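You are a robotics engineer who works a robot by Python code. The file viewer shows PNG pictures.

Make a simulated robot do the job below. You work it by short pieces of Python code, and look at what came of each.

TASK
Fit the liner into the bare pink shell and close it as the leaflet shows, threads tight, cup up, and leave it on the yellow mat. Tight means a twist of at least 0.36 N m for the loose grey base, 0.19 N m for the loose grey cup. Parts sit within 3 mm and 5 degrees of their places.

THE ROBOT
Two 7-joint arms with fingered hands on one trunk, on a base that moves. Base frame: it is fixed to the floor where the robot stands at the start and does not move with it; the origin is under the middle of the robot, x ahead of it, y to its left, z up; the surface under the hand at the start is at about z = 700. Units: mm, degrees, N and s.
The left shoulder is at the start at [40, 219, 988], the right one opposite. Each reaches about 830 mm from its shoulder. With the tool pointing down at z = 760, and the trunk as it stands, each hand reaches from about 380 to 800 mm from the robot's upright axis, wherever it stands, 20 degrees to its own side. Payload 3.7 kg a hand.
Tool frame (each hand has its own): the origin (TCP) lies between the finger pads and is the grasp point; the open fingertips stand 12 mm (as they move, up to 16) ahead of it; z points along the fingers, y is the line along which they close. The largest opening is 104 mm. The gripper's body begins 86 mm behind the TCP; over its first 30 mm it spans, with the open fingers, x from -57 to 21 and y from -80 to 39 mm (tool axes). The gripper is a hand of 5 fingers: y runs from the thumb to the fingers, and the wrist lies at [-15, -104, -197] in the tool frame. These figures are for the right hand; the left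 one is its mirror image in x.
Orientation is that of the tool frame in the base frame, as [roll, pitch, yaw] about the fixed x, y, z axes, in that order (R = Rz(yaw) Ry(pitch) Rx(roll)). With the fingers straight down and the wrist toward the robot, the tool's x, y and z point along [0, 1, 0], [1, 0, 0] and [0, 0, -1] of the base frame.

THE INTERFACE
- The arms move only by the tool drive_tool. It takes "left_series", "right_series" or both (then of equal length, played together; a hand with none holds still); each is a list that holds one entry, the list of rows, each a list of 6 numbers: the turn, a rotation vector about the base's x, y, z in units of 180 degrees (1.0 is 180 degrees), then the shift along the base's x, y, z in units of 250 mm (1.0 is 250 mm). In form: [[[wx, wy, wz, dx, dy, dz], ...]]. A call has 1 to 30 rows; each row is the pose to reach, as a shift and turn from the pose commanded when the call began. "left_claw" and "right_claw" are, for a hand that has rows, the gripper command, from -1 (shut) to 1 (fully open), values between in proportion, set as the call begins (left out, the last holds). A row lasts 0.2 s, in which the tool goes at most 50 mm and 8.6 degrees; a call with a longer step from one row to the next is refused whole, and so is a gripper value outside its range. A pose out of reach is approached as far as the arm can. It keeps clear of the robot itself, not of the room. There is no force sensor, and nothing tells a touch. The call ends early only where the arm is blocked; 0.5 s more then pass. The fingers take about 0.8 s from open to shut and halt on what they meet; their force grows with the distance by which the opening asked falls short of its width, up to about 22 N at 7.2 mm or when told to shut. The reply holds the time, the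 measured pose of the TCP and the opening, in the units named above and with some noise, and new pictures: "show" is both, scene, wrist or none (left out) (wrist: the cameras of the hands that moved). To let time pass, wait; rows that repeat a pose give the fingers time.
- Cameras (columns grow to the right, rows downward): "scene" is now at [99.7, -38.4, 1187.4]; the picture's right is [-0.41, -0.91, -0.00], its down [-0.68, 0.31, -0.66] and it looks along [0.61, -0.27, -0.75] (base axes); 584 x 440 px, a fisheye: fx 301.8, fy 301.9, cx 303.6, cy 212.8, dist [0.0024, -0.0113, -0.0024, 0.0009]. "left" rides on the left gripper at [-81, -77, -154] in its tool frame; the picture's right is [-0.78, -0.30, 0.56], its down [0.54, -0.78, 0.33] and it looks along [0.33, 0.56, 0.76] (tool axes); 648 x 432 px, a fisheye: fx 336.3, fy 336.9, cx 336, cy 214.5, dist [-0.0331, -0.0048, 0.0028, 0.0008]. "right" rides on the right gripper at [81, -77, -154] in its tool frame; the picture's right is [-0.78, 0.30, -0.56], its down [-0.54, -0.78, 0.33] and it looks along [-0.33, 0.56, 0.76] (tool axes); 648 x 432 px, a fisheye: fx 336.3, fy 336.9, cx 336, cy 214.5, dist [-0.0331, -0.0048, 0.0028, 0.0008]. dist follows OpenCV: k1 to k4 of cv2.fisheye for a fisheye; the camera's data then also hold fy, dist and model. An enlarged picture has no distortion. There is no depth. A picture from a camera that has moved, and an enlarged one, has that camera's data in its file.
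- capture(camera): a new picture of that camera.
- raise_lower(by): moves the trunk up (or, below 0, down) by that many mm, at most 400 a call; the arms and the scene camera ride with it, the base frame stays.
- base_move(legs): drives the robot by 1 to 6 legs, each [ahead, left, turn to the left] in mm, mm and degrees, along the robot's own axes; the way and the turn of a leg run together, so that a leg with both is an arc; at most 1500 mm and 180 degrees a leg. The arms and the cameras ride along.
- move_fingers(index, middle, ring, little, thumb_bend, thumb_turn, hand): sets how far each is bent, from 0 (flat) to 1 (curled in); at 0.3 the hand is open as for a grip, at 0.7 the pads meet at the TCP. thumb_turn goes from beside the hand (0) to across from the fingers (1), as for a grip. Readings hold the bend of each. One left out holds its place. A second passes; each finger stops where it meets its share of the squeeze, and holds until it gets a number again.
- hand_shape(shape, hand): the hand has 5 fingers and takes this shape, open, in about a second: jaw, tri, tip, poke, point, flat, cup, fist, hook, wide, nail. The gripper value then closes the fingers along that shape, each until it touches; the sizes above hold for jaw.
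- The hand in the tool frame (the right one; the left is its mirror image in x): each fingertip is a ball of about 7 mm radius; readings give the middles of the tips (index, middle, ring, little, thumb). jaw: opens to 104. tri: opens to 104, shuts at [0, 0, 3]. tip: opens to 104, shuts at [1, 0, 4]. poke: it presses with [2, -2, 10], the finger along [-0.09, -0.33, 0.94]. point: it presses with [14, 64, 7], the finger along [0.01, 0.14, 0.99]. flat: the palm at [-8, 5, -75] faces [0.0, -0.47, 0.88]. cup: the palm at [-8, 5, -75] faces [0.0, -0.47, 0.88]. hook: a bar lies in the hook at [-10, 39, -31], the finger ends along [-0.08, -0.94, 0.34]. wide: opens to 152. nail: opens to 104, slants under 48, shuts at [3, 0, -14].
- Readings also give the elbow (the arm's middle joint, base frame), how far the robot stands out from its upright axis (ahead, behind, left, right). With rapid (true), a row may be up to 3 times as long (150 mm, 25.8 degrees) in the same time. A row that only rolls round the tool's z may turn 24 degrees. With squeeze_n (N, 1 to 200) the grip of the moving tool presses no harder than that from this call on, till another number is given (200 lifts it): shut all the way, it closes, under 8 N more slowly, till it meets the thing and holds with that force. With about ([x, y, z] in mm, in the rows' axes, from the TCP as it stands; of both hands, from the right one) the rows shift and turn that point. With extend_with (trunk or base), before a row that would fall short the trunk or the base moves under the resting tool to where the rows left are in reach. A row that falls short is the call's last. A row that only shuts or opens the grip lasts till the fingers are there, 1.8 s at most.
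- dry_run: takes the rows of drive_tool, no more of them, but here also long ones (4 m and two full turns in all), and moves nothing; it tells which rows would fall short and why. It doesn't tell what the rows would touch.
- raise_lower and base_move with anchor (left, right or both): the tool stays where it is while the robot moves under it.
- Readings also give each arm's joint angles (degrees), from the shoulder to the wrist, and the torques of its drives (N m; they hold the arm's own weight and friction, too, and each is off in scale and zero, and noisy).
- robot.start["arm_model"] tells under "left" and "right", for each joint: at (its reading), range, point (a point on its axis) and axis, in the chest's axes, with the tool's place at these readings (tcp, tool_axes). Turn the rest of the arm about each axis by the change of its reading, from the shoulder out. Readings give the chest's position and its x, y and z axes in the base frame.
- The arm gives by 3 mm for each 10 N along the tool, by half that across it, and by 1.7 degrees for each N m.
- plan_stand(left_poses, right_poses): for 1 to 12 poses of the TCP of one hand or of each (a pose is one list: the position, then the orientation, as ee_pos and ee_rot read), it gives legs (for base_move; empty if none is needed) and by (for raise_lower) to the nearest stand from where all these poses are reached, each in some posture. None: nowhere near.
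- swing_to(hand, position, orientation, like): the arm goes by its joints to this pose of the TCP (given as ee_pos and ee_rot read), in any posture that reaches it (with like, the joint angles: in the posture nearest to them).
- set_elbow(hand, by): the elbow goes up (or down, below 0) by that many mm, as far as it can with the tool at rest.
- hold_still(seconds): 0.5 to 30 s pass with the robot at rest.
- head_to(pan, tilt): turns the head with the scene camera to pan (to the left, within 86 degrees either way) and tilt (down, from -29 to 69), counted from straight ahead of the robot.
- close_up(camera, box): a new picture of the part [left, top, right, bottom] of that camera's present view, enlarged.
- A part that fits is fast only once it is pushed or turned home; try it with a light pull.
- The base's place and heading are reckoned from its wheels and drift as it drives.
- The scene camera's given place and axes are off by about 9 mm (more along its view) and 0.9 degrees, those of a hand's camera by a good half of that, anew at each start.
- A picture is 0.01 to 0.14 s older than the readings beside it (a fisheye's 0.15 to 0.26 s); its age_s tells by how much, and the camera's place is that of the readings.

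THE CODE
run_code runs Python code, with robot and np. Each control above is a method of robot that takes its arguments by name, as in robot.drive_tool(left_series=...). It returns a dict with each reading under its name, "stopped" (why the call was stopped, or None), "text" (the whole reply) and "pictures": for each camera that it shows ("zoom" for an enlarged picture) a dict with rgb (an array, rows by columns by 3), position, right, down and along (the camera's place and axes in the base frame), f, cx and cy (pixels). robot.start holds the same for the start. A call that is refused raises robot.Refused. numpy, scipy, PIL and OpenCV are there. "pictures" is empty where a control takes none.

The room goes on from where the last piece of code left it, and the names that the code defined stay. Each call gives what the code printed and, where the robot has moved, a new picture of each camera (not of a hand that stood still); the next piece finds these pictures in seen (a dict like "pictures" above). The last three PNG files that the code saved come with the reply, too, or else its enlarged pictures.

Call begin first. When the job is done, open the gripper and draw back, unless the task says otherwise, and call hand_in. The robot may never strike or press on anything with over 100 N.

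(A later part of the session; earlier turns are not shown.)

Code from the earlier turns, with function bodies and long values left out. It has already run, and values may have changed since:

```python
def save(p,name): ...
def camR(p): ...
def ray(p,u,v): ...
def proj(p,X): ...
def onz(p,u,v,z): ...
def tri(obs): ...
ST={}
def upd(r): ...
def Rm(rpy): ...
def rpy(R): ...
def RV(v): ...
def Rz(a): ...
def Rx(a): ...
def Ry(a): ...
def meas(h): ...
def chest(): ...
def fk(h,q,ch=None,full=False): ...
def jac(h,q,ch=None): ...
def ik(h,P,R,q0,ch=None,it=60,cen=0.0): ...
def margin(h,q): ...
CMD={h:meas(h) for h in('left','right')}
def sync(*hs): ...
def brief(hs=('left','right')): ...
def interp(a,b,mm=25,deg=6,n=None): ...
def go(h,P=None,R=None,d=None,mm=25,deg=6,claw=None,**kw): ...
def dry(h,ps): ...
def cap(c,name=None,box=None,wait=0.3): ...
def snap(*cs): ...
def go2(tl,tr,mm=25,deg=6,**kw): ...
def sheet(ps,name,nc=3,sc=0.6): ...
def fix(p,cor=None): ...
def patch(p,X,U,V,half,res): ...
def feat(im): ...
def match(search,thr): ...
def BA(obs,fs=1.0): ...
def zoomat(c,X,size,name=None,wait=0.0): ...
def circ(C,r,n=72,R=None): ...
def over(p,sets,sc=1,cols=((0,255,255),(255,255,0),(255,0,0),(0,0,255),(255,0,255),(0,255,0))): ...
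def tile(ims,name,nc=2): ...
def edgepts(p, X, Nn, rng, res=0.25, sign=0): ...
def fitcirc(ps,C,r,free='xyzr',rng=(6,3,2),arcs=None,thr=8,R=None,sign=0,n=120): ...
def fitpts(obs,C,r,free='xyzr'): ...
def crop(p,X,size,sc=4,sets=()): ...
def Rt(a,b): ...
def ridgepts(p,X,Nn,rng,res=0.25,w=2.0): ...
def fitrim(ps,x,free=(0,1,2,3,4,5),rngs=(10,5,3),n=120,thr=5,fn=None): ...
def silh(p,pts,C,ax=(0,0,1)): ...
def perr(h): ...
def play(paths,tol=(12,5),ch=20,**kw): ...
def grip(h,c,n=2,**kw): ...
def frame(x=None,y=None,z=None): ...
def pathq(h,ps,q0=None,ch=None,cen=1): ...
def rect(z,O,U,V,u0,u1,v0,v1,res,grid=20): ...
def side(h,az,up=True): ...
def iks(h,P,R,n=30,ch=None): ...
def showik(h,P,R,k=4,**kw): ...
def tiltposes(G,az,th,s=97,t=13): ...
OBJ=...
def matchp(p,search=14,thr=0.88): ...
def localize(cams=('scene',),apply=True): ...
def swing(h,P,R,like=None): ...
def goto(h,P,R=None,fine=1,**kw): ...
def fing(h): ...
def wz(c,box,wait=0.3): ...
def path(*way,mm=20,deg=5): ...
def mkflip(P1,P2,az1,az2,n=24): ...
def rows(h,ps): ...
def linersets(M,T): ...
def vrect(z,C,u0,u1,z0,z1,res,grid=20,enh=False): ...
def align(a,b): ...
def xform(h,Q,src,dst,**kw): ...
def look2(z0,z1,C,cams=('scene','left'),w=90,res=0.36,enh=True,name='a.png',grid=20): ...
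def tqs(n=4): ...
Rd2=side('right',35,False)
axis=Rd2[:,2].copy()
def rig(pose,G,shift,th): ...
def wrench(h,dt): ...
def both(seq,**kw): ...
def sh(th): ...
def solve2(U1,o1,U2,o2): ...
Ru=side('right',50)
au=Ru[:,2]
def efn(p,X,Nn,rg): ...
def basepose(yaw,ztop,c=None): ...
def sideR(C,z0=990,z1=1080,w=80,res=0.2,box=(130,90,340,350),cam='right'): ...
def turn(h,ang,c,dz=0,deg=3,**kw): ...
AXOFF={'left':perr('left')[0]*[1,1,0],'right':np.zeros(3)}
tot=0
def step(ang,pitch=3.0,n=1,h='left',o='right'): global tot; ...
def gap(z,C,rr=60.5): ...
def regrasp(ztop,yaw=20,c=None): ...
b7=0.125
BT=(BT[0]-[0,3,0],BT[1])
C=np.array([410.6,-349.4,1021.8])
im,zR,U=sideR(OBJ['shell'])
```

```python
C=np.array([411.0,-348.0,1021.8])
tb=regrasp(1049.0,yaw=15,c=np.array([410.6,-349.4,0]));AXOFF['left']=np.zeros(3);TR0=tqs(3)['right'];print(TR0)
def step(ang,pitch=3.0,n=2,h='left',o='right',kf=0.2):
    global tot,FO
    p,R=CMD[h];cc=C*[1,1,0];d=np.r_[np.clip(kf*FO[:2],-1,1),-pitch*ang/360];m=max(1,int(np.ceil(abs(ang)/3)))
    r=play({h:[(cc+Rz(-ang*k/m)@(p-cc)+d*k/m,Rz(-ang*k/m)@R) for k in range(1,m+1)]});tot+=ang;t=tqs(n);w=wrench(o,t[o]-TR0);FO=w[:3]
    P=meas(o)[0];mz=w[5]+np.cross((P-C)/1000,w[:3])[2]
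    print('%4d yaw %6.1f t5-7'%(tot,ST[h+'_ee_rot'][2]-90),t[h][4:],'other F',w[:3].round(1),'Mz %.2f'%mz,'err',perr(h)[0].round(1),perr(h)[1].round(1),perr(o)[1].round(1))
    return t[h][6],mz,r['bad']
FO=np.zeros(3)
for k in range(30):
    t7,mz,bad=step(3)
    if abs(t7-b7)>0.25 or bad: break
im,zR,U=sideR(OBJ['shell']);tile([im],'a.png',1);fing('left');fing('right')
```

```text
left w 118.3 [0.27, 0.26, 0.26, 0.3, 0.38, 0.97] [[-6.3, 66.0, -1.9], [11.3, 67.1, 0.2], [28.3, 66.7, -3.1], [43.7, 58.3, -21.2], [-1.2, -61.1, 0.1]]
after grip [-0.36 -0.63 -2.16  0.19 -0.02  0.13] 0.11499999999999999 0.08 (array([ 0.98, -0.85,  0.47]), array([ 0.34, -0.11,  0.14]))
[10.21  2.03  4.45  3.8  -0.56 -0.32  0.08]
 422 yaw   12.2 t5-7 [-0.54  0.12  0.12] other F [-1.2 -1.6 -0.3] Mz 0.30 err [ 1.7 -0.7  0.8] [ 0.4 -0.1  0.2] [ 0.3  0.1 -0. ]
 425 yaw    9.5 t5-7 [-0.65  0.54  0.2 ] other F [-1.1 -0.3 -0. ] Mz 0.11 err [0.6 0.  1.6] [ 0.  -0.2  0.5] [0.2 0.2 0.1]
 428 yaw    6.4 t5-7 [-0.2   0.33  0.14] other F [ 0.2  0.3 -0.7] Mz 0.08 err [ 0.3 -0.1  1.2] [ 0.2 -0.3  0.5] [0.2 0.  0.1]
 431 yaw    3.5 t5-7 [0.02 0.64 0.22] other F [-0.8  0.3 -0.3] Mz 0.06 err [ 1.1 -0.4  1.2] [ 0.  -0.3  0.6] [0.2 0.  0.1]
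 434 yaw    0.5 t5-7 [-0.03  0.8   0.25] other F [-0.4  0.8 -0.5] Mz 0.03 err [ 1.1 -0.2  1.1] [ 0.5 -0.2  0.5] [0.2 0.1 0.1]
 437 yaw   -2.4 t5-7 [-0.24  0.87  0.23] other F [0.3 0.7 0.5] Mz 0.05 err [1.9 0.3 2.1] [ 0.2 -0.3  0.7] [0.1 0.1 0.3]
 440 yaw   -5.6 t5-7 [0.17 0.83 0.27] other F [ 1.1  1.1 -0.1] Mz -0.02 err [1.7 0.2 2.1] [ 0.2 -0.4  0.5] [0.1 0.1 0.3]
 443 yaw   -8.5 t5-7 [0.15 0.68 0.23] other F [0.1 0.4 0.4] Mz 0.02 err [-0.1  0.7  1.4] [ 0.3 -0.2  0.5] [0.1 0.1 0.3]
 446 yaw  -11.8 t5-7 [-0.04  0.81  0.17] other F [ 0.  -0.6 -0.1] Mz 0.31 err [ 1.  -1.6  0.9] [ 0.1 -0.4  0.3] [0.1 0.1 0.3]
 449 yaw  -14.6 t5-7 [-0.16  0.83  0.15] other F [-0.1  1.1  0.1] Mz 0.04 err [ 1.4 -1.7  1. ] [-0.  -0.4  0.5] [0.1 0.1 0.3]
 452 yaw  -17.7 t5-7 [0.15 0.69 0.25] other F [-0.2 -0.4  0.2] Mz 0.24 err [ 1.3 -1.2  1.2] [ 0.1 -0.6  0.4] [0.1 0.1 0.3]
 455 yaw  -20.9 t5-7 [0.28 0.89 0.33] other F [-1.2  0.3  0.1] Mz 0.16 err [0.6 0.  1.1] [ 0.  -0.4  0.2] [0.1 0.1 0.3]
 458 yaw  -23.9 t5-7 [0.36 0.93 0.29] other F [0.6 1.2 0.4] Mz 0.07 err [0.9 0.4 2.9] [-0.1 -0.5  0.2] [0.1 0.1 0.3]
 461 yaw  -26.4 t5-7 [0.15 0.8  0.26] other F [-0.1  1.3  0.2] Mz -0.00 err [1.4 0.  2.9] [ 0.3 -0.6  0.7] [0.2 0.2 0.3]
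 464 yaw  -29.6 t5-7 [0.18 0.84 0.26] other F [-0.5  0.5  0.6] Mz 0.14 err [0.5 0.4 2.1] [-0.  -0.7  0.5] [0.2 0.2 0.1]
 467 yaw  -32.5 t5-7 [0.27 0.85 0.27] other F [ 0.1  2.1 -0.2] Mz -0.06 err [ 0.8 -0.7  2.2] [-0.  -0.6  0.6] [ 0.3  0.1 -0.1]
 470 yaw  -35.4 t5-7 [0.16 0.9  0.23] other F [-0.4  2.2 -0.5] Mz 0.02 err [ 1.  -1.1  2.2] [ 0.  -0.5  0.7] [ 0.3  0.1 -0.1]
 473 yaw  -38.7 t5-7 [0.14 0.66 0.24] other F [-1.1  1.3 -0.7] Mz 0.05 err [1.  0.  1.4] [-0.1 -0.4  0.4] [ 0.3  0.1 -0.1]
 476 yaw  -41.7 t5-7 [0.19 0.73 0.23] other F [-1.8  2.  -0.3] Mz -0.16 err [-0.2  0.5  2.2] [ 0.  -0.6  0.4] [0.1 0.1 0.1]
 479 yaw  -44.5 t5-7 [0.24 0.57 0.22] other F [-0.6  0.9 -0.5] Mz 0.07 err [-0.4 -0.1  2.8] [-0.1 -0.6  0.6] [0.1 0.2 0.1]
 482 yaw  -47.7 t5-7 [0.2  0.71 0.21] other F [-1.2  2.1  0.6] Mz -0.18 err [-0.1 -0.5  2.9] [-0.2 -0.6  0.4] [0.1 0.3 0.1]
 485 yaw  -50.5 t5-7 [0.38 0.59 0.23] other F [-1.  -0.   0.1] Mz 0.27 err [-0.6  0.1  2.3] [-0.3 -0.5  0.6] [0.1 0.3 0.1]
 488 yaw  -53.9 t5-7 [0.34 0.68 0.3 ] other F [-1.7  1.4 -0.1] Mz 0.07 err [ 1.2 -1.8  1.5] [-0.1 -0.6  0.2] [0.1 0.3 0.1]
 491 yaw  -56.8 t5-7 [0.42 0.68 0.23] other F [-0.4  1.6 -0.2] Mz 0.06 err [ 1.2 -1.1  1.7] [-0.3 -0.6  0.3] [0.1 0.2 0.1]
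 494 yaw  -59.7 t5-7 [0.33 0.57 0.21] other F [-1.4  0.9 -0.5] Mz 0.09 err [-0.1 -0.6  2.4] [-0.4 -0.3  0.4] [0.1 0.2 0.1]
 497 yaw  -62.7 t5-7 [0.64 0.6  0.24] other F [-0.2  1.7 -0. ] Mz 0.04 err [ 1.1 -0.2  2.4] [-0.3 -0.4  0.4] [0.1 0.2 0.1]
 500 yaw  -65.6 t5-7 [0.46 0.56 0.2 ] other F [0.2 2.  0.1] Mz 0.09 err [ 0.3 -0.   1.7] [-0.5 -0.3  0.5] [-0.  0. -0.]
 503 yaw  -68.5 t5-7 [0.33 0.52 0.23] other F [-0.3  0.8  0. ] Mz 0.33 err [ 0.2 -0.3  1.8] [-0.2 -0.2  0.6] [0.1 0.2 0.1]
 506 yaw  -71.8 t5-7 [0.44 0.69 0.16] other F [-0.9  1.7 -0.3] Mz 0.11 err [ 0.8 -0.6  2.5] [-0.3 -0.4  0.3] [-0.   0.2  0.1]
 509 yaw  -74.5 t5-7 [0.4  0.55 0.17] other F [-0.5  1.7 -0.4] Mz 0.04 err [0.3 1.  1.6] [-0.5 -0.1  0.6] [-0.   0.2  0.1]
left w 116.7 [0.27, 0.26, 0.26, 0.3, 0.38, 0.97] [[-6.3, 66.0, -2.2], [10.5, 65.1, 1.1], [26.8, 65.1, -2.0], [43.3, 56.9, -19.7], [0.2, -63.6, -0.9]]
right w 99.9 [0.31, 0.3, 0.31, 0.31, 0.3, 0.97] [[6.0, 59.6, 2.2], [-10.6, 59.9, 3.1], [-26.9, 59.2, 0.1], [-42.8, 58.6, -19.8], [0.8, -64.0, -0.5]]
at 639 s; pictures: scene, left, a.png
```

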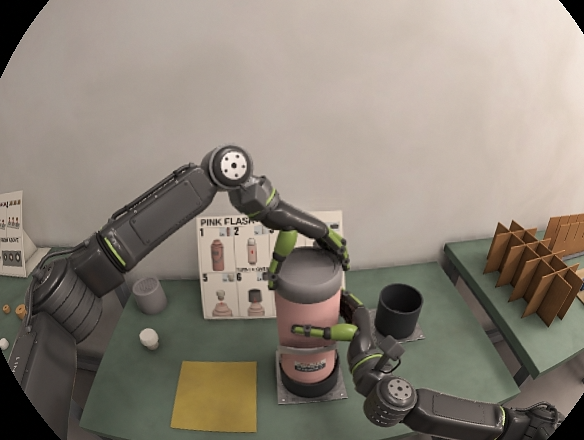

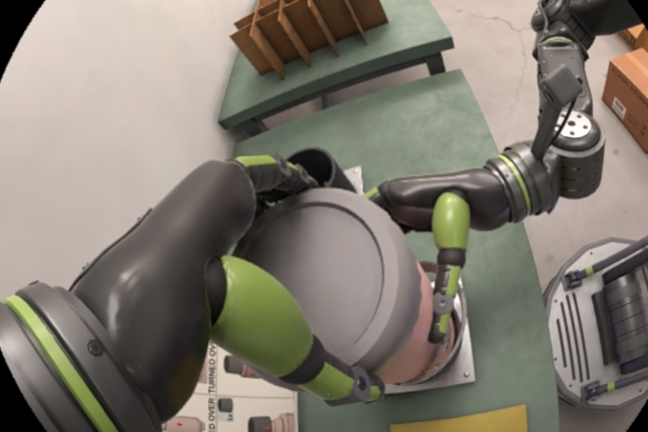

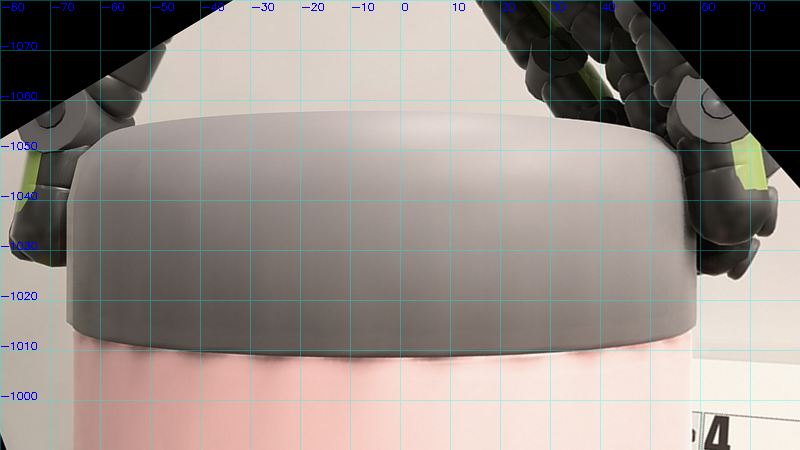

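```python
r=grip('right',0.6,3);r=grip('right',1,3)
r=grip('left',0.75,3);r=grip('left',1,2);sync();AXOFF['left']=np.zeros(3)
r=go('left',d=[0,0,14],mm=7);r=turn('left',-35-(ST['left_ee_rot'][2]-90),C,deg=7);upd(robot.hold_still(seconds=1))
zS=zoomat('scene',C+[0,0,20],170,None,0.2);zL=zoomat('left',C+[0,0,25],170)
x1,e=fitrim([zS],[410,-349.6,1047.5,48,0,0],free=(0,1),rngs=(10,5,2),thr=8,fn=efn);print(x1,e)
x2,e=fitrim([zL],[410,-349.6,1047.5,48,0,0],free=(0,1),rngs=(10,5,2),thr=8,fn=efn);print(x2,e)
x3,e=fitrim([zL,zS],x2,free=(0,1,2),rngs=(10,5,2),thr=8,fn=efn);print(x3,e)
im,zR,U=sideR(OBJ['shell']);tile([over(zS,[circ(x1[:3],48)]),over(zL,[circ(x2[:3],48)])],'a.png');tile([im],'b.png',1);brief()
```

```text
[ 408.34 -348.5  1047.5    48.      0.      0.  ] (68, 1.0)
[ 414.16 -347.86 1047.5    48.      0.      0.  ] (63, 0.72)
[ 413.23 -347.39 1049.77   48.      0.      0.  ] (152, 0.41)
left [403.7, -352.2, 1046.1] [-179.7, 11.0, 54.7] w 151.1 q [100.1, 18.7, -82.2, 85.7, 86.0, -65.5, 38.3] tq [18.05, 1.37, 6.03, -1.72, -0.34, 0.7, 0.11]
right [406.1, -356.3, 957.0] [-79.5, -89.7, -50.3] w 151.6 q [28.1, 37.8, -55.6, 121.2, 145.1, 51.4, -15.2] tq [9.75, 2.71, 4.78, 3.81, -0.76, -0.17, 0.02]
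at 649 s; pictures: scene, right, left, a.png, b.png
```

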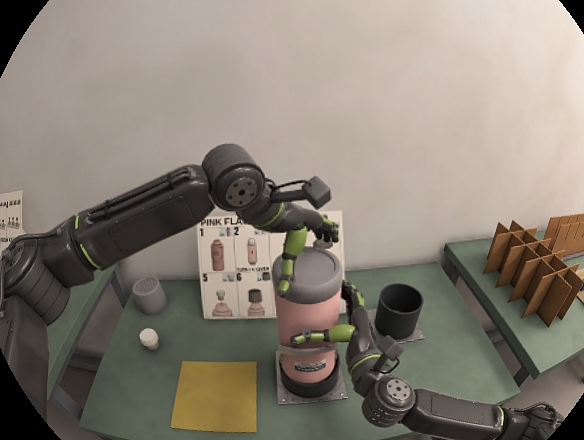

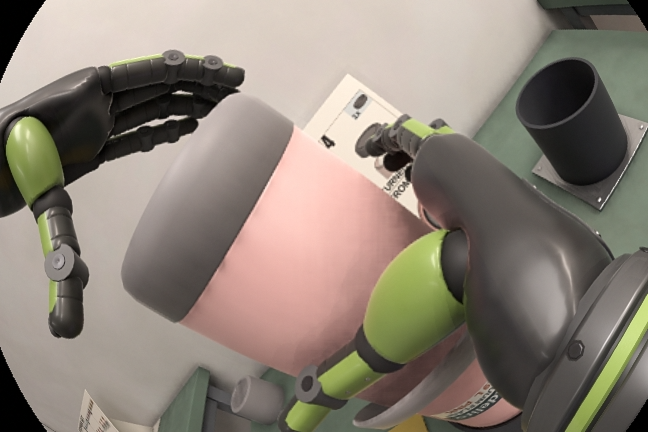

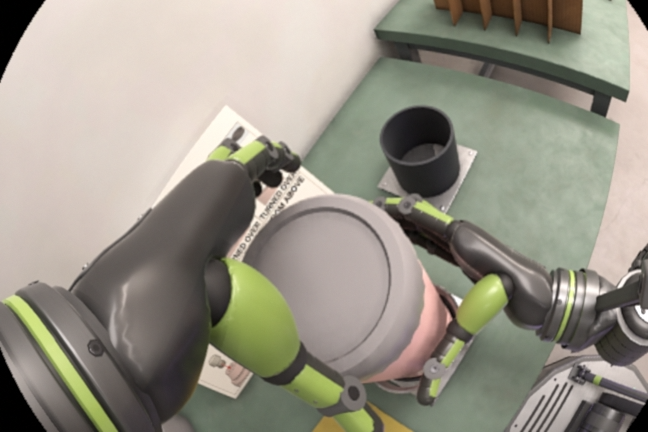

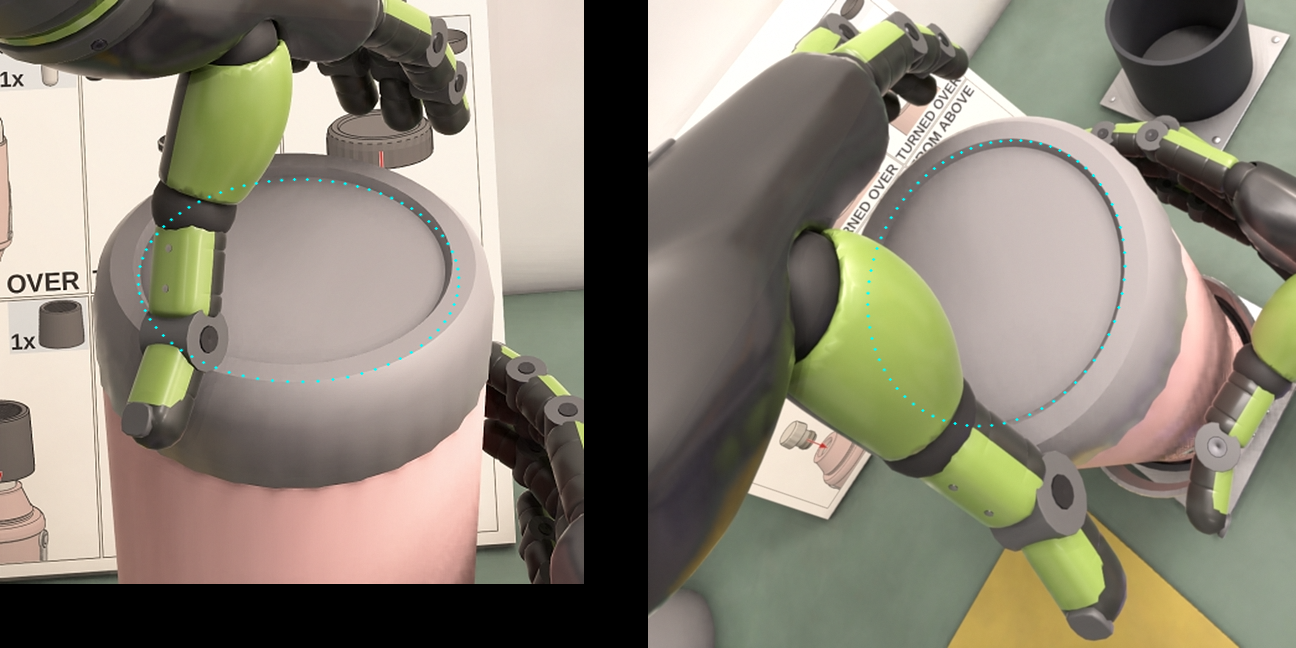

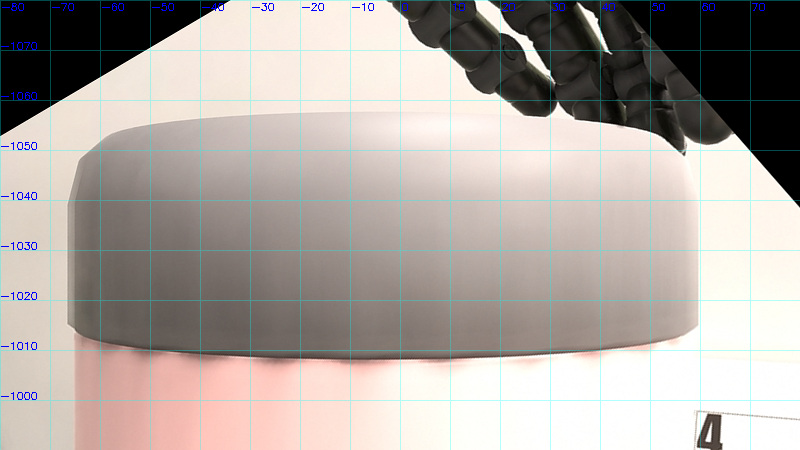

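```python
C=np.array([413.8,-347.6,1021.8]);OBJ['shell']=C.copy()
tb=regrasp(1048.7,yaw=15,c=C);AXOFF['left']=np.zeros(3);TLg=tqs(2)
r=goto('right',np.array([C[0]-1,C[1],957.])-au*3-Ru[:,1]*0,Ru,mm=4);t0=tqs(2);print(wrench('left',t0['left']-TLg['left']))
r=grip('right',0.8,3);r=grip('right',-1,8);fing('right');t=tqs(2);print(wrench('right',t['right']-t0['right']),wrench('left',t['left']-TLg['left']));brief()
im,zR,U=sideR(C);tile([im],'a.png',1)
```

```text
left w 113.6 [0.27, 0.27, 0.28, 0.3, 0.19, 0.97] [[-5.6, 64.1, -1.1], [11.2, 65.9, 0.4], [27.5, 62.4, -1.2], [42.8, 57.7, -20.1], [-1.6, -65.7, -2.4]]
after grip [ 0.48 -1.43 -3.61  0.23 -0.11  0.05] 0.12 0.015 (array([-0.42,  1.75,  3.07]), array([0.09, 0.43, 0.13]))
[-0.21 -0.14  0.01  0.02  0.05  0.09]
right w 111.4 [0.28, 0.28, 0.28, 0.3, 0.36, 0.97] [[5.9, 62.7, 0.5], [-10.3, 63.6, 2.0], [-27.2, 63.2, -1.0], [-43.2, 58.3, -20.4], [-0.6, -63.7, 0.4]]
[ 3.25  4.58  1.58  0.1   0.42 -0.09] [-0.71 -3.47 -0.23  0.36  0.34  0.36]
left [418.4, -354.6, 1036.4] [179.8, 10.5, 105.1] w 113.1 q [107.6, 8.1, -92.5, 86.6, 69.5, -84.5, 98.3] tq [15.28, 0.15, 4.64, -1.65, -0.15, 0.31, 0.14]
right [410.1, -351.7, 956.8] [108.7, -89.7, 121.3] w 111.7 q [28.5, 36.5, -56.0, 120.0, 144.2, 51.5, -15.7] tq [11.33, 1.14, 4.53, 4.12, -0.49, -0.78, 0.19]
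at 672 s; pictures: scene, right, left, a.png
```

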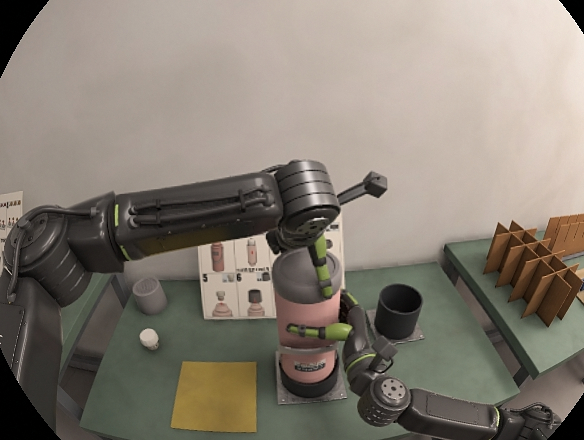

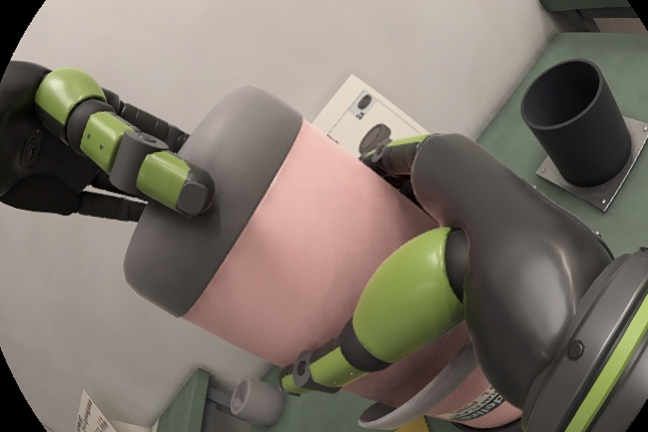

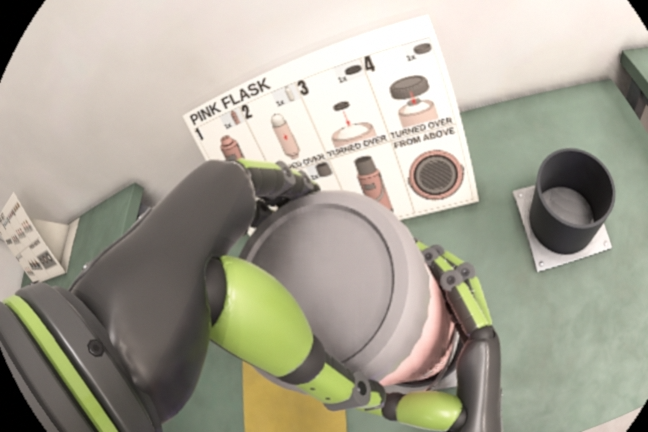

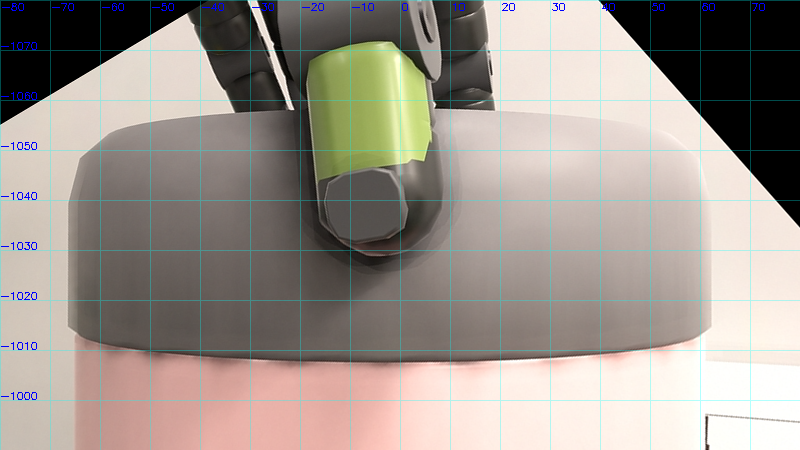

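```python
r=go('right',d=[-1.5,-2.5,0]);r=go('left',d=[0,0,1]);TR0=t0['right'];t=tqs(2);print(wrench('right',t['right']-TR0),t['left']);FO=np.zeros(3)
for k in range(30):
    t7,mz,bad=step(3,1.5)
    if abs(t7-b7)>0.25 or bad: break
im,zR,U=sideR(OBJ['shell']);tile([im],'a.png',1);fing('left');fing('right')
```

```text
[-2.9   1.74 -0.61  0.19  0.03 -0.51] [15.97  1.52  4.87 -2.34 -0.58  0.38  0.18]
 512 yaw   12.3 t5-7 [-0.51  0.54  0.15] other F [-3.3  1.6  0.1] Mz -0.17 err [0.3 0.7 3.3] [ 0.4 -0.   0.3] [-0.  -0.2 -0.4]
 515 yaw    9.0 t5-7 [-0.27  0.54  0.11] other F [-1.6  2.  -1.3] Mz 0.05 err [0.4 0.1 3.7] [ 0.6 -0.1  0. ] [-0.2 -0.2 -0.2]
 518 yaw    6.3 t5-7 [-0.17  0.42  0.1 ] other F [-1.5  2.5 -1. ] Mz -0.13 err [0.5 1.2 2.8] [0.3 0.  0.3] [-0.2 -0.2 -0.2]
 521 yaw    3.1 t5-7 [-0.06  0.34  0.07] other F [-0.2  2.7 -0.5] Mz -0.17 err [0.2 1.1 3.3] [0.4 0.  0.1] [-0.2 -0.3 -0.1]
 524 yaw    0.1 t5-7 [-0.05  0.39  0.1 ] other F [ 0.7  1.8 -1. ] Mz -0.06 err [0.3 0.5 2.9] [ 0.2 -0.2  0.1] [-0.2 -0.3 -0.1]
 527 yaw   -2.9 t5-7 [-0.52  0.4   0.14] other F [ 0.2  3.8 -1. ] Mz -0.49 err [0.6 0.2 2.8] [ 0.5 -0.1  0.1] [-0.2 -0.3 -0.1]
 530 yaw   -5.6 t5-7 [-0.29  0.32  0.09] other F [-0.1  1.8 -0.8] Mz -0.28 err [ 0.4 -0.4  2.9] [ 0.4 -0.   0.4] [-0.2 -0.2 -0.1]
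 533 yaw   -8.7 t5-7 [-0.13  0.03  0.04] other F [1.1 1.3 0.1] Mz -0.09 err [ 0.1 -0.4  4.1] [ 0.5 -0.1  0.3] [-0.3 -0.1 -0.2]
 536 yaw  -11.7 t5-7 [-0.66  0.04  0.04] other F [ 0.7  2.7 -0.1] Mz -0.36 err [ 0.3 -0.5  4.2] [ 0.6 -0.1  0.3] [-0.2 -0.2 -0.2]
 539 yaw  -14.5 t5-7 [-0.67 -0.07 -0.01] other F [-1.5 -0.3 -0.5] Mz 0.07 err [ 0.4 -0.1  2.5] [ 0.1 -0.   0.5] [-0.1 -0.3 -0.1]
 542 yaw  -17.9 t5-7 [-0.73  0.22  0.01] other F [-1.6  1.7 -0.1] Mz -0.22 err [ 0.3 -0.1  3.8] [ 0.4 -0.1  0.1] [-0.1 -0.3 -0.1]
 545 yaw  -20.6 t5-7 [-0.45 -0.08 -0.01] other F [-0.5  0.7  0.1] Mz -0.05 err [0.4 0.2 3.1] [ 0.4 -0.1  0.4] [-0.3 -0.1 -0.1]
 548 yaw  -23.7 t5-7 [-0.46  0.02  0.  ] other F [-0.1  1.7 -0.3] Mz -0.32 err [0.3 0.1 3.1] [ 0.1 -0.2  0.3] [-0.3 -0.1 -0.1]
 551 yaw  -26.6 t5-7 [-0.59  0.12  0.01] other F [-0.3  1.1 -0.4] Mz -0.34 err [0.6 0.4 3.3] [ 0.2 -0.2  0.4] [-0.3 -0.1 -0.1]
 554 yaw  -29.8 t5-7 [-0.56  0.33  0.01] other F [-0.4  0.4 -0.6] Mz -0.05 err [ 1.3 -0.3  3.9] [ 0.4 -0.2  0.2] [-0.3 -0.2 -0.1]
 557 yaw  -32.8 t5-7 [-0.54  0.35  0.02] other F [-0.7  0.6 -0.6] Mz -0.10 err [ 1.3 -0.1  3.9] [ 0.3 -0.3  0.2] [-0.2 -0.2 -0.2]
 560 yaw  -35.9 t5-7 [-0.51  0.24 -0.09] other F [0.  1.4 0.2] Mz -0.25 err [-0.3 -1.   3.7] [ 0.  -0.1  0.1] [-0.3 -0.1 -0.1]
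 563 yaw  -38.6 t5-7 [-0.51  0.25 -0.08] other F [-0.5 -0.8 -1. ] Mz 0.10 err [-0.1 -0.7  3.9] [ 0.2 -0.2  0.4] [-0.4 -0.2 -0.2]
 566 yaw  -41.6 t5-7 [-0.42  0.38 -0.1 ] other F [-1.1  0.2 -1.3] Mz -0.10 err [-0.2 -0.7  3.9] [ 0.3 -0.1  0.4] [-0.3 -0.1 -0.2]
 569 yaw  -44.5 t5-7 [-0.43  0.23 -0.17] other F [-0.   0.8 -0.5] Mz -0.11 err [ 0.2 -0.8  3.2] [ 0.1 -0.2  0.5] [-0.3 -0.3 -0.3]
left w 113.5 [0.29, 0.28, 0.29, 0.3, 0.15, 0.96] [[-7.0, 62.5, -0.1], [9.7, 62.9, 2.1], [26.5, 59.7, -0.2], [42.8, 57.7, -20.1], [-1.1, -66.8, -2.0]]
right w 108.8 [0.3, 0.29, 0.29, 0.32, 0.34, 0.97] [[6.4, 61.1, 0.8], [-9.9, 62.2, 3.8], [-26.8, 61.5, -0.6], [-43.1, 55.7, -17.1], [-0.8, -63.6, 0.2]]
at 705 s; pictures: scene, right, left, a.png
```

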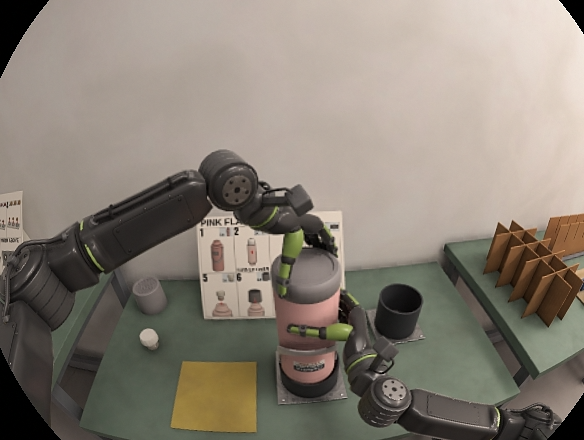

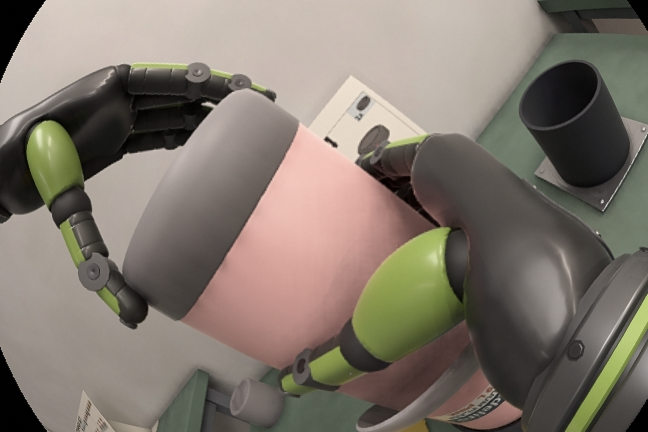

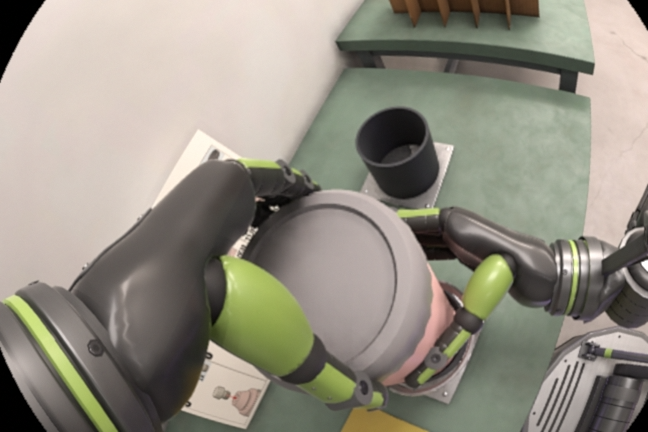

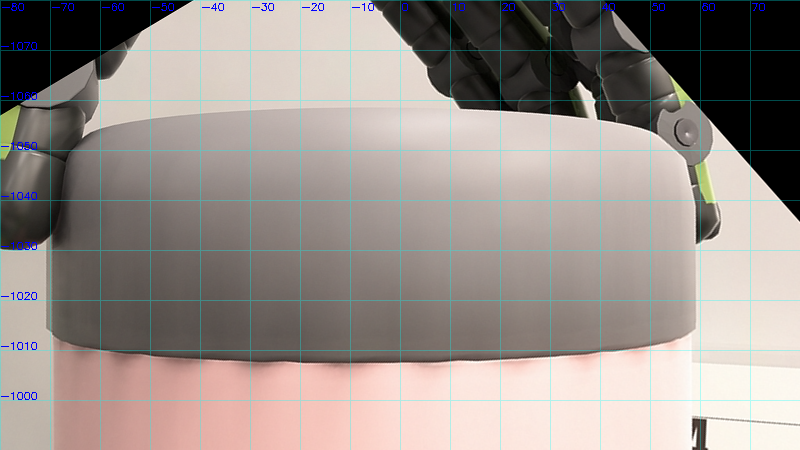

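```python
for k in range(13):
    t7,mz,bad=step(3,1.5,n=3,kf=0.1)
    if t7-b7<-0.5 or bad: break
im,zR,U=sideR(OBJ['shell']);tile([im],'a.png',1);fing('left');fing('right')
```

```text
572 yaw  -47.5 t5-7 [-0.44  0.32 -0.19] other F [-0.4  2.2 -0.3] Mz -0.28 err [ 0.2 -1.3  3.4] [-0.  -0.3  0.5] [-0.2 -0.3 -0.4]
 575 yaw  -50.4 t5-7 [-0.3   0.03 -0.23] other F [ 0.4 -0.5 -0.9] Mz 0.18 err [-0.2 -1.2  3.4] [ 0.1 -0.3  0.6] [-0.2 -0.2 -0.3]
 578 yaw  -53.1 t5-7 [-0.24  0.33 -0.26] other F [ 0.6  1.1 -1. ] Mz 0.11 err [-1.  -0.   3.3] [ 0.  -0.2  0.9] [-0.1 -0.2 -0.5]
 581 yaw  -56.3 t5-7 [-0.2   0.19 -0.31] other F [ 0.3  0.2 -1.6] Mz 0.20 err [-0.  -1.7  3.5] [-0.1 -0.3  0.7] [-0.2 -0.2 -0.5]
 584 yaw  -59.0 t5-7 [-0.14  0.26 -0.33] other F [-0.2  1.1 -1.3] Mz 0.07 err [-0.  -1.8  3.5] [ 0.  -0.2  1. ] [-0.1 -0.1 -0.5]
 587 yaw  -62.0 t5-7 [ 0.05  0.01 -0.33] other F [ 1.6  0.9 -1.5] Mz 0.11 err [-0.  -0.   4.1] [ 0.  -0.2  1. ] [-0.3 -0.1 -0.6]
 590 yaw  -64.8 t5-7 [ 0.21  0.02 -0.38] other F [ 2.4  1.2 -1.9] Mz 0.17 err [-0.2 -0.1  4.2] [-0.1 -0.3  1.2] [-0.3 -0.1 -0.6]
left w 112.5 [0.29, 0.28, 0.3, 0.3, 0.16, 0.96] [[-7.0, 62.5, -0.1], [9.7, 62.9, 2.1], [26.2, 59.5, -1.1], [42.8, 57.7, -20.1], [-2.0, -68.0, -1.9]]
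right w 101.8 [0.3, 0.28, 0.29, 0.33, 0.34, 0.97] [[6.4, 61.1, 0.8], [-9.3, 62.5, 2.7], [-26.8, 61.5, -0.6], [-42.0, 55.6, -19.4], [-0.6, -62.6, -0.2]]
at 719 s; pictures: scene, right, left, a.png
```

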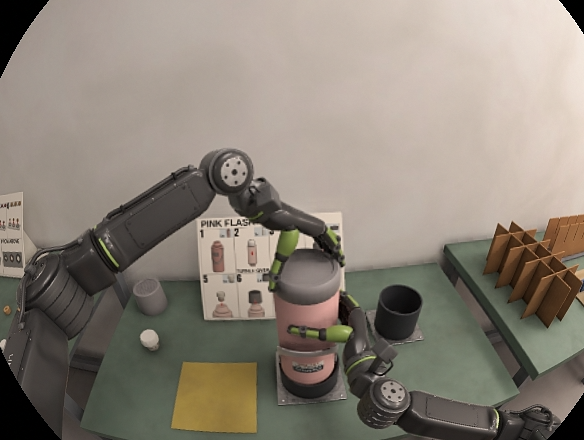

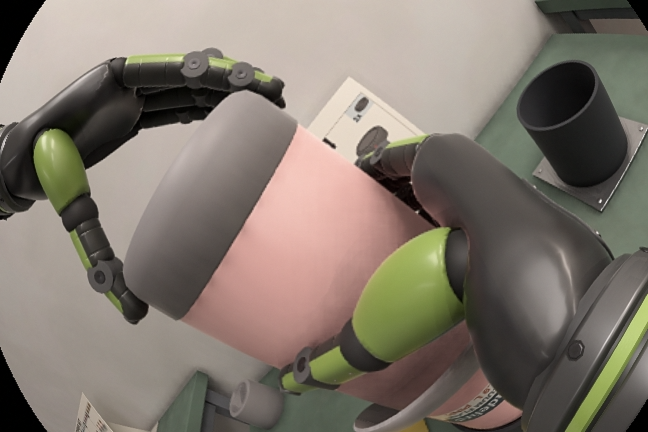

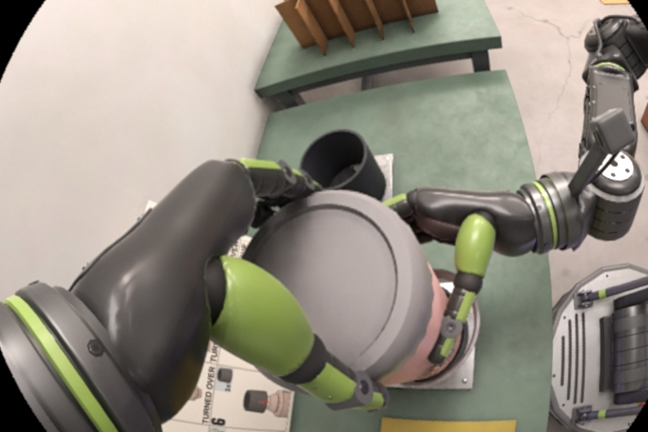

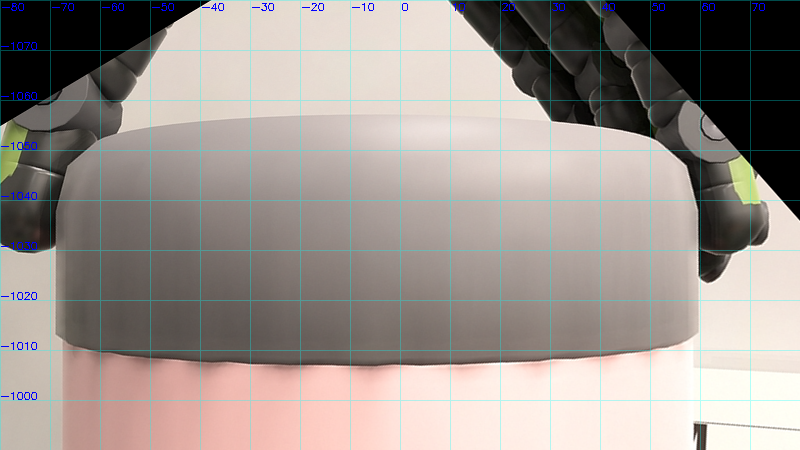

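```python
tl_=tqs(6);el=perr('left')
r=grip('left',0.75,4);r=grip('left',1,2);tu=tqs(6);eu=perr('left')
w=wrench('left',tl_['left']-tu['left']);P=meas('left')[0];print(w,'Mz about axis',w[5]+np.cross((P-C)/1000,w[:3])[2],tl_['left'],tu['left'],el,eu)
w=wrench('right',tl_['right']-tu['right']);P=meas('right')[0];print(w,'Mz about axis',w[5]+np.cross((P-C)/1000,w[:3])[2])
r=grip('right',0.6,3);r=grip('right',1,3);sync()
r=go('left',d=[0,0,60],mm=10);r=go('right',d=-au*115,mm=15);upd(robot.hold_still(seconds=0.5))
zs=look2(700,1070,C,cams=('scene','right'),w=90,res=0.4,enh=False)
```

```text
[-0.65  1.2  -2.79 -0.03 -0.02 -0.53] Mz about axis -0.5366976965916224 [17.74  0.81  4.59 -0.1   0.19  0.04 -0.37] [19.17  1.01  5.68 -0.62  0.25  0.68  0.11] (array([-0.17, -0.09,  4.21]), array([-0.1 , -0.26,  1.24])) (array([0.53, 0.61, 3.31]), array([ 0.08, -0.18,  0.1 ]))
[ 2.47 -0.87 -0.6  -0.03 -0.21  0.13] Mz about axis 0.15504023398637895
scene [-0.1  -0.99  0.  ] [  10.36 -306.65 1367.04]
right [ 0.55 -0.83  0.  ] [ 178.42 -504.5  1033.78]
at 735 s; pictures: scene, right, left, a.png
```

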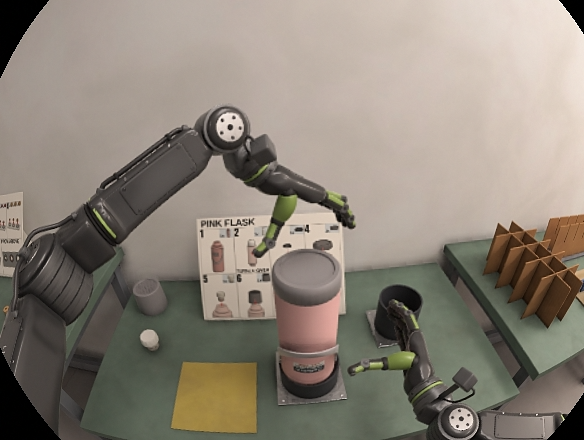

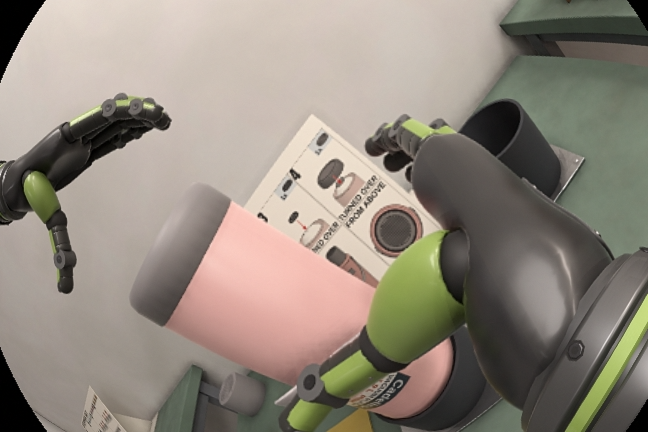

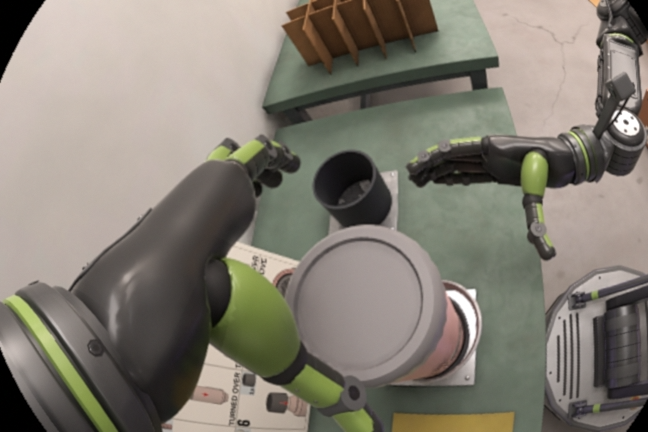

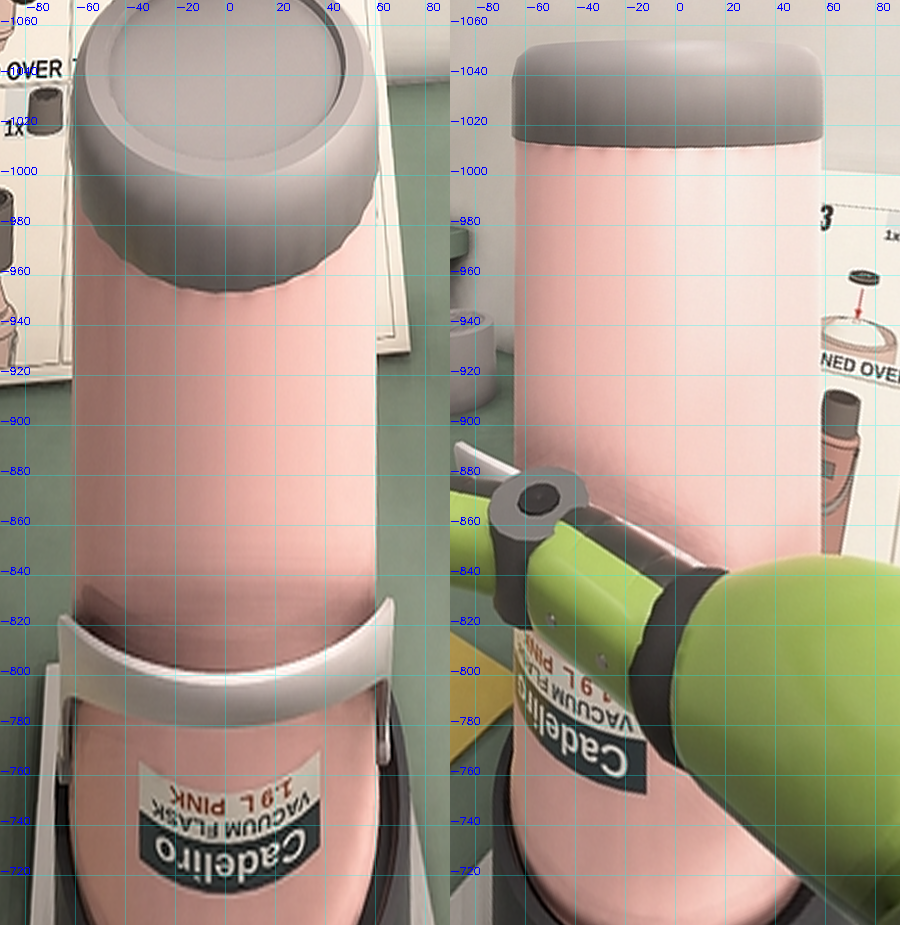

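```python
r=go('right',[330,-600,1000],mm=25)
r=swing('right',[330,-590,990],Rd2,[4,45,5,110,-55,60,20])
Gf=np.array([C[0]-1,C[1]+0.5,950.])
r=goto('right',Gf-axis*125,Rd2,mm=20);upd(robot.head_to(pan=0,tilt=38));upd(robot.hold_still(seconds=0.5));brief()
zs=look2(740,1070,C,cams=('scene','right'),w=110,res=0.4,enh=False)
def flip2(t):
    az=35+25*t;P=np.array([Gf[0],Gf[1],1022.])+np.array([-25*t,170*t**1.3,-150*max(0,(t-0.15)/0.85)])
    return P,Rz(az)@RV([-180*(1-t),0,0])@side('right',0)
M0=OBJ['mat'];print(M0,flip2(1)[0])
ps=[(Gf,Rd2)]+[flip2(t) for t in np.linspace(0,1,22)]+[(np.array([M0[0],M0[1],803.]),side('right',62))]
print(dry('right',ps))
for o in pathq('right',ps)[1::3]: print(o[0].round(0),round(o[1],1),fk('right',o[0],full=True)[2][3])
```

```text
right [329.3, -590.0, 991.2] [23.1, 89.9, 58.0] w 151.9 q [-4.3, 78.7, -6.4, 99.8, -8.3, 61.2, -9.7] tq [7.26, 11.8, 6.48, 1.0, 1.16, 0.36, 0.24]
left [410.9, -347.0, 1095.0] [-180.0, 10.5, 24.1] w 152.0 q [100.7, 12.2, -74.2, 63.0, 108.3, -76.1, -8.9] tq [19.18, 1.24, 5.27, -0.9, 0.26, 0.7, 0.13]
right [310.1, -418.1, 949.1] [23.1, 89.9, 58.0] w 151.9 q [12.2, 63.8, -30.4, 120.4, -29.6, 31.5, -0.8] tq [7.43, 7.77, 5.59, 2.46, 0.83, 0.13, 0.21]
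scene [-0.12 -0.99  0.  ] [   6.35 -297.45 1343.6 ]
right [ 0.77 -0.64  0.  ] [ 230.55 -566.55  874.04]
[ 364.96 -120.05  702.67] [ 387.8 -177.1  872. ]
every row is in reach
right fingertips at the last pose, as now bent (base frame): [[431.0, -171.0, 810.0], [431.0, -170.0, 793.0], [429.0, -174.0, 776.0], [415.0, -188.0, 758.0], [284.0, -94.0, 803.0]]
[ 49.  50. -52. 107. -45.  28.  24.] 0.0 [  98.37 -742.5   989.46]
[ 37.  41. -41. 102. -28.  31.  22.] 0.0 [  87.81 -708.76  933.39]
[ 27.  30. -36.  97. -16.  34.  23.] 0.0 [  67.56 -660.95  880.47]
[ 20.  21. -34.  94.  -5.  33.  26.] 0.0 [  43.2  -612.21  844.71]
[ 14.  12. -34.  93.   8.  29.  28.] 0.0 [  17.17 -567.78  823.09]
[  9.   5. -34.  93.  25.  21.  26.] 0.0 [  -9.95 -525.57  811.21]
[  2.  -6. -29.  95.  46.   9.  17.] 0.0 [ -45.15 -467.32  808.65]
[ -5. -23. -19.  96.  18. -11.  49.] 0.0 [ -80.9  -381.64  831.93]
at 747 s; pictures: scene, right, a.png
```

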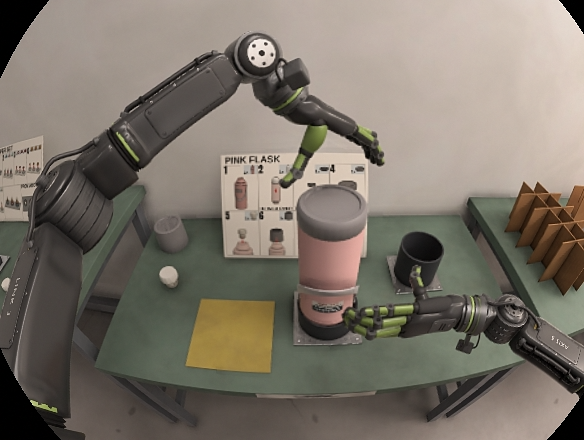

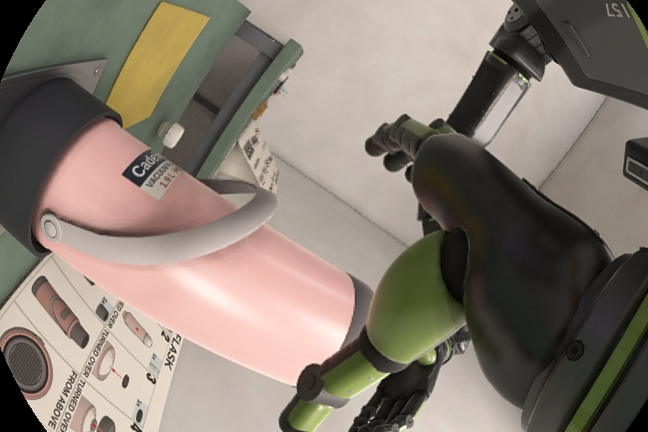

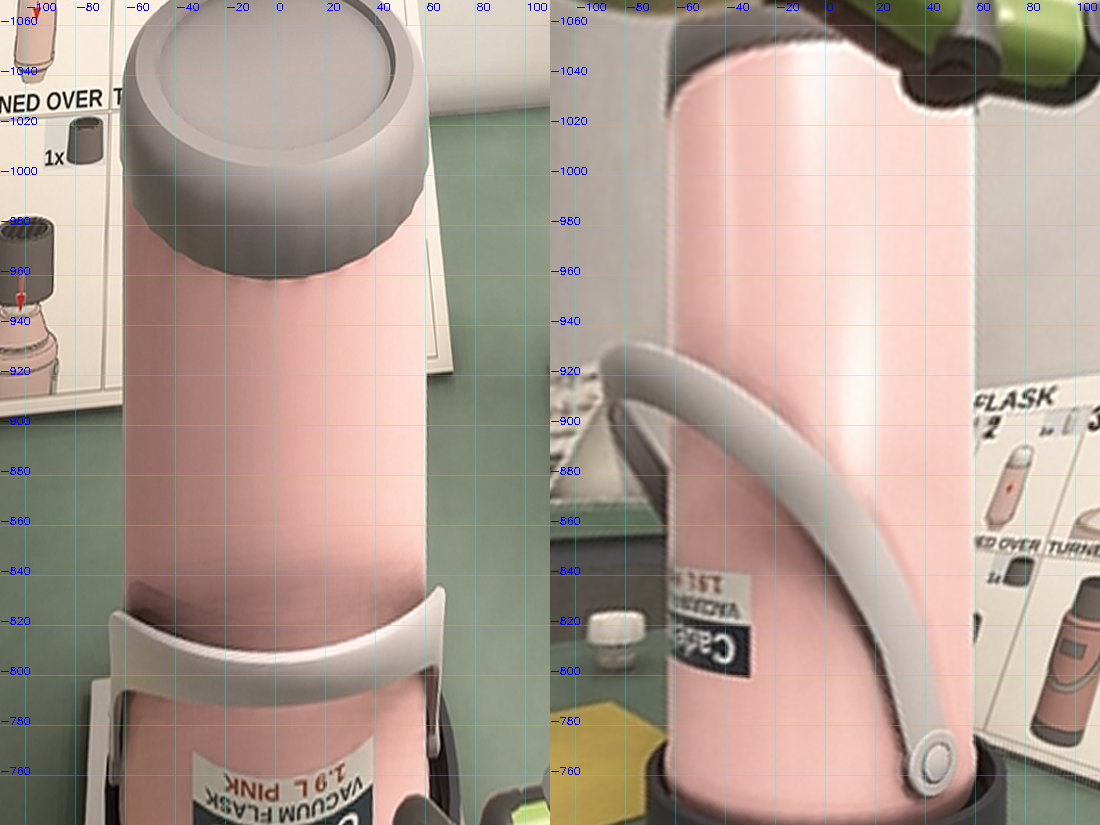

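```python
r=go('right',[290,-640,990],mm=25);r=go('left',d=[0,60,20],mm=20)
r=upd(robot.base_move(legs=[[0,140,0]]));upd(robot.hold_still(seconds=1.5));sync();brief();print(ST['robot x, y, heading'])
upd(robot.head_to(pan=-10,tilt=42));localize();print(OBJ)
C=OBJ['shell'];M0=OBJ['mat']
r=goto('left',*basepose(-55,1100),mm=20)
Gf=np.array([C[0]-1,C[1]+0.5,945.])
r=goto('right',Gf-axis*125,Rd2,mm=20);upd(robot.hold_still(seconds=0.7));brief()
zS=zoomat('scene',C+[0,0,20],170,None,0.2);zL=zoomat('left',C+[0,0,25],170)
x2,e=fitrim([zL],[C[0],C[1],1049,48,0,0],free=(0,1),rngs=(12,5,2),thr=8,fn=efn);print(x2,e)
tile([over(z,[circ(x2[:3],48)]) for z in(zS,zL)],'b.png')
zs=look2(740,1070,C,cams=('scene','right'),w=110,res=0.4,enh=False)
```

```text
left [410.1, -149.6, 1115.9] [-180.0, 10.5, 24.1] w 152.0 q [101.1, 19.6, -71.2, 65.9, 109.8, -81.2, -11.5] tq [18.89, 0.97, 5.27, -0.89, 0.31, 0.67, 0.11]
right [288.4, -502.7, 989.1] [-137.9, 89.6, -102.9] w 151.9 q [-34.7, 74.9, 26.7, 97.5, -11.6, 71.4, -7.4] tq [4.85, 10.72, 5.94, 0.74, 1.23, 0.24, 0.24]
[-121.4, -155.3, -0.1]
loc [-0.77 -1.67 -0.07] [13] 0.09
{'shell': array([ 413.03, -349.23, 1021.8 ]), 'linertop': array([ 528.51, -611.27, 1022.5 ]), 'holder': array([ 539.61, -612.06,  707.  ]), 'ring': array([ 417.47, -690.85,  707.  ]), 'mat': array([ 364.46, -121.61,  702.67]), 'base': array([323.39, 130.28, 734.5 ])}
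left [406.0, -356.1, 1082.7] [179.6, 11.9, 35.1] w 152.0 q [106.2, -9.2, -84.9, 46.5, 108.9, -64.6, 5.5] tq [18.57, 3.21, 4.29, -1.94, 0.09, 0.76, 0.12]
right [306.9, -421.6, 944.7] [173.6, 89.8, -151.3] w 151.9 q [-11.0, 75.6, -6.4, 104.9, -10.3, 56.3, -15.3] tq [6.07, 10.8, 6.02, 1.31, 1.12, 0.39, 0.24]
[ 413.99 -345.05 1049.     48.      0.      0.  ] (79, 0.3)
scene [-0.38 -0.92  0.  ] [   0.99 -177.77 1334.74]
right [ 0.77 -0.64  0.  ] [ 229.26 -570.71  869.91]
at 761 s; pictures: scene, right, left, b.png, a.png
```

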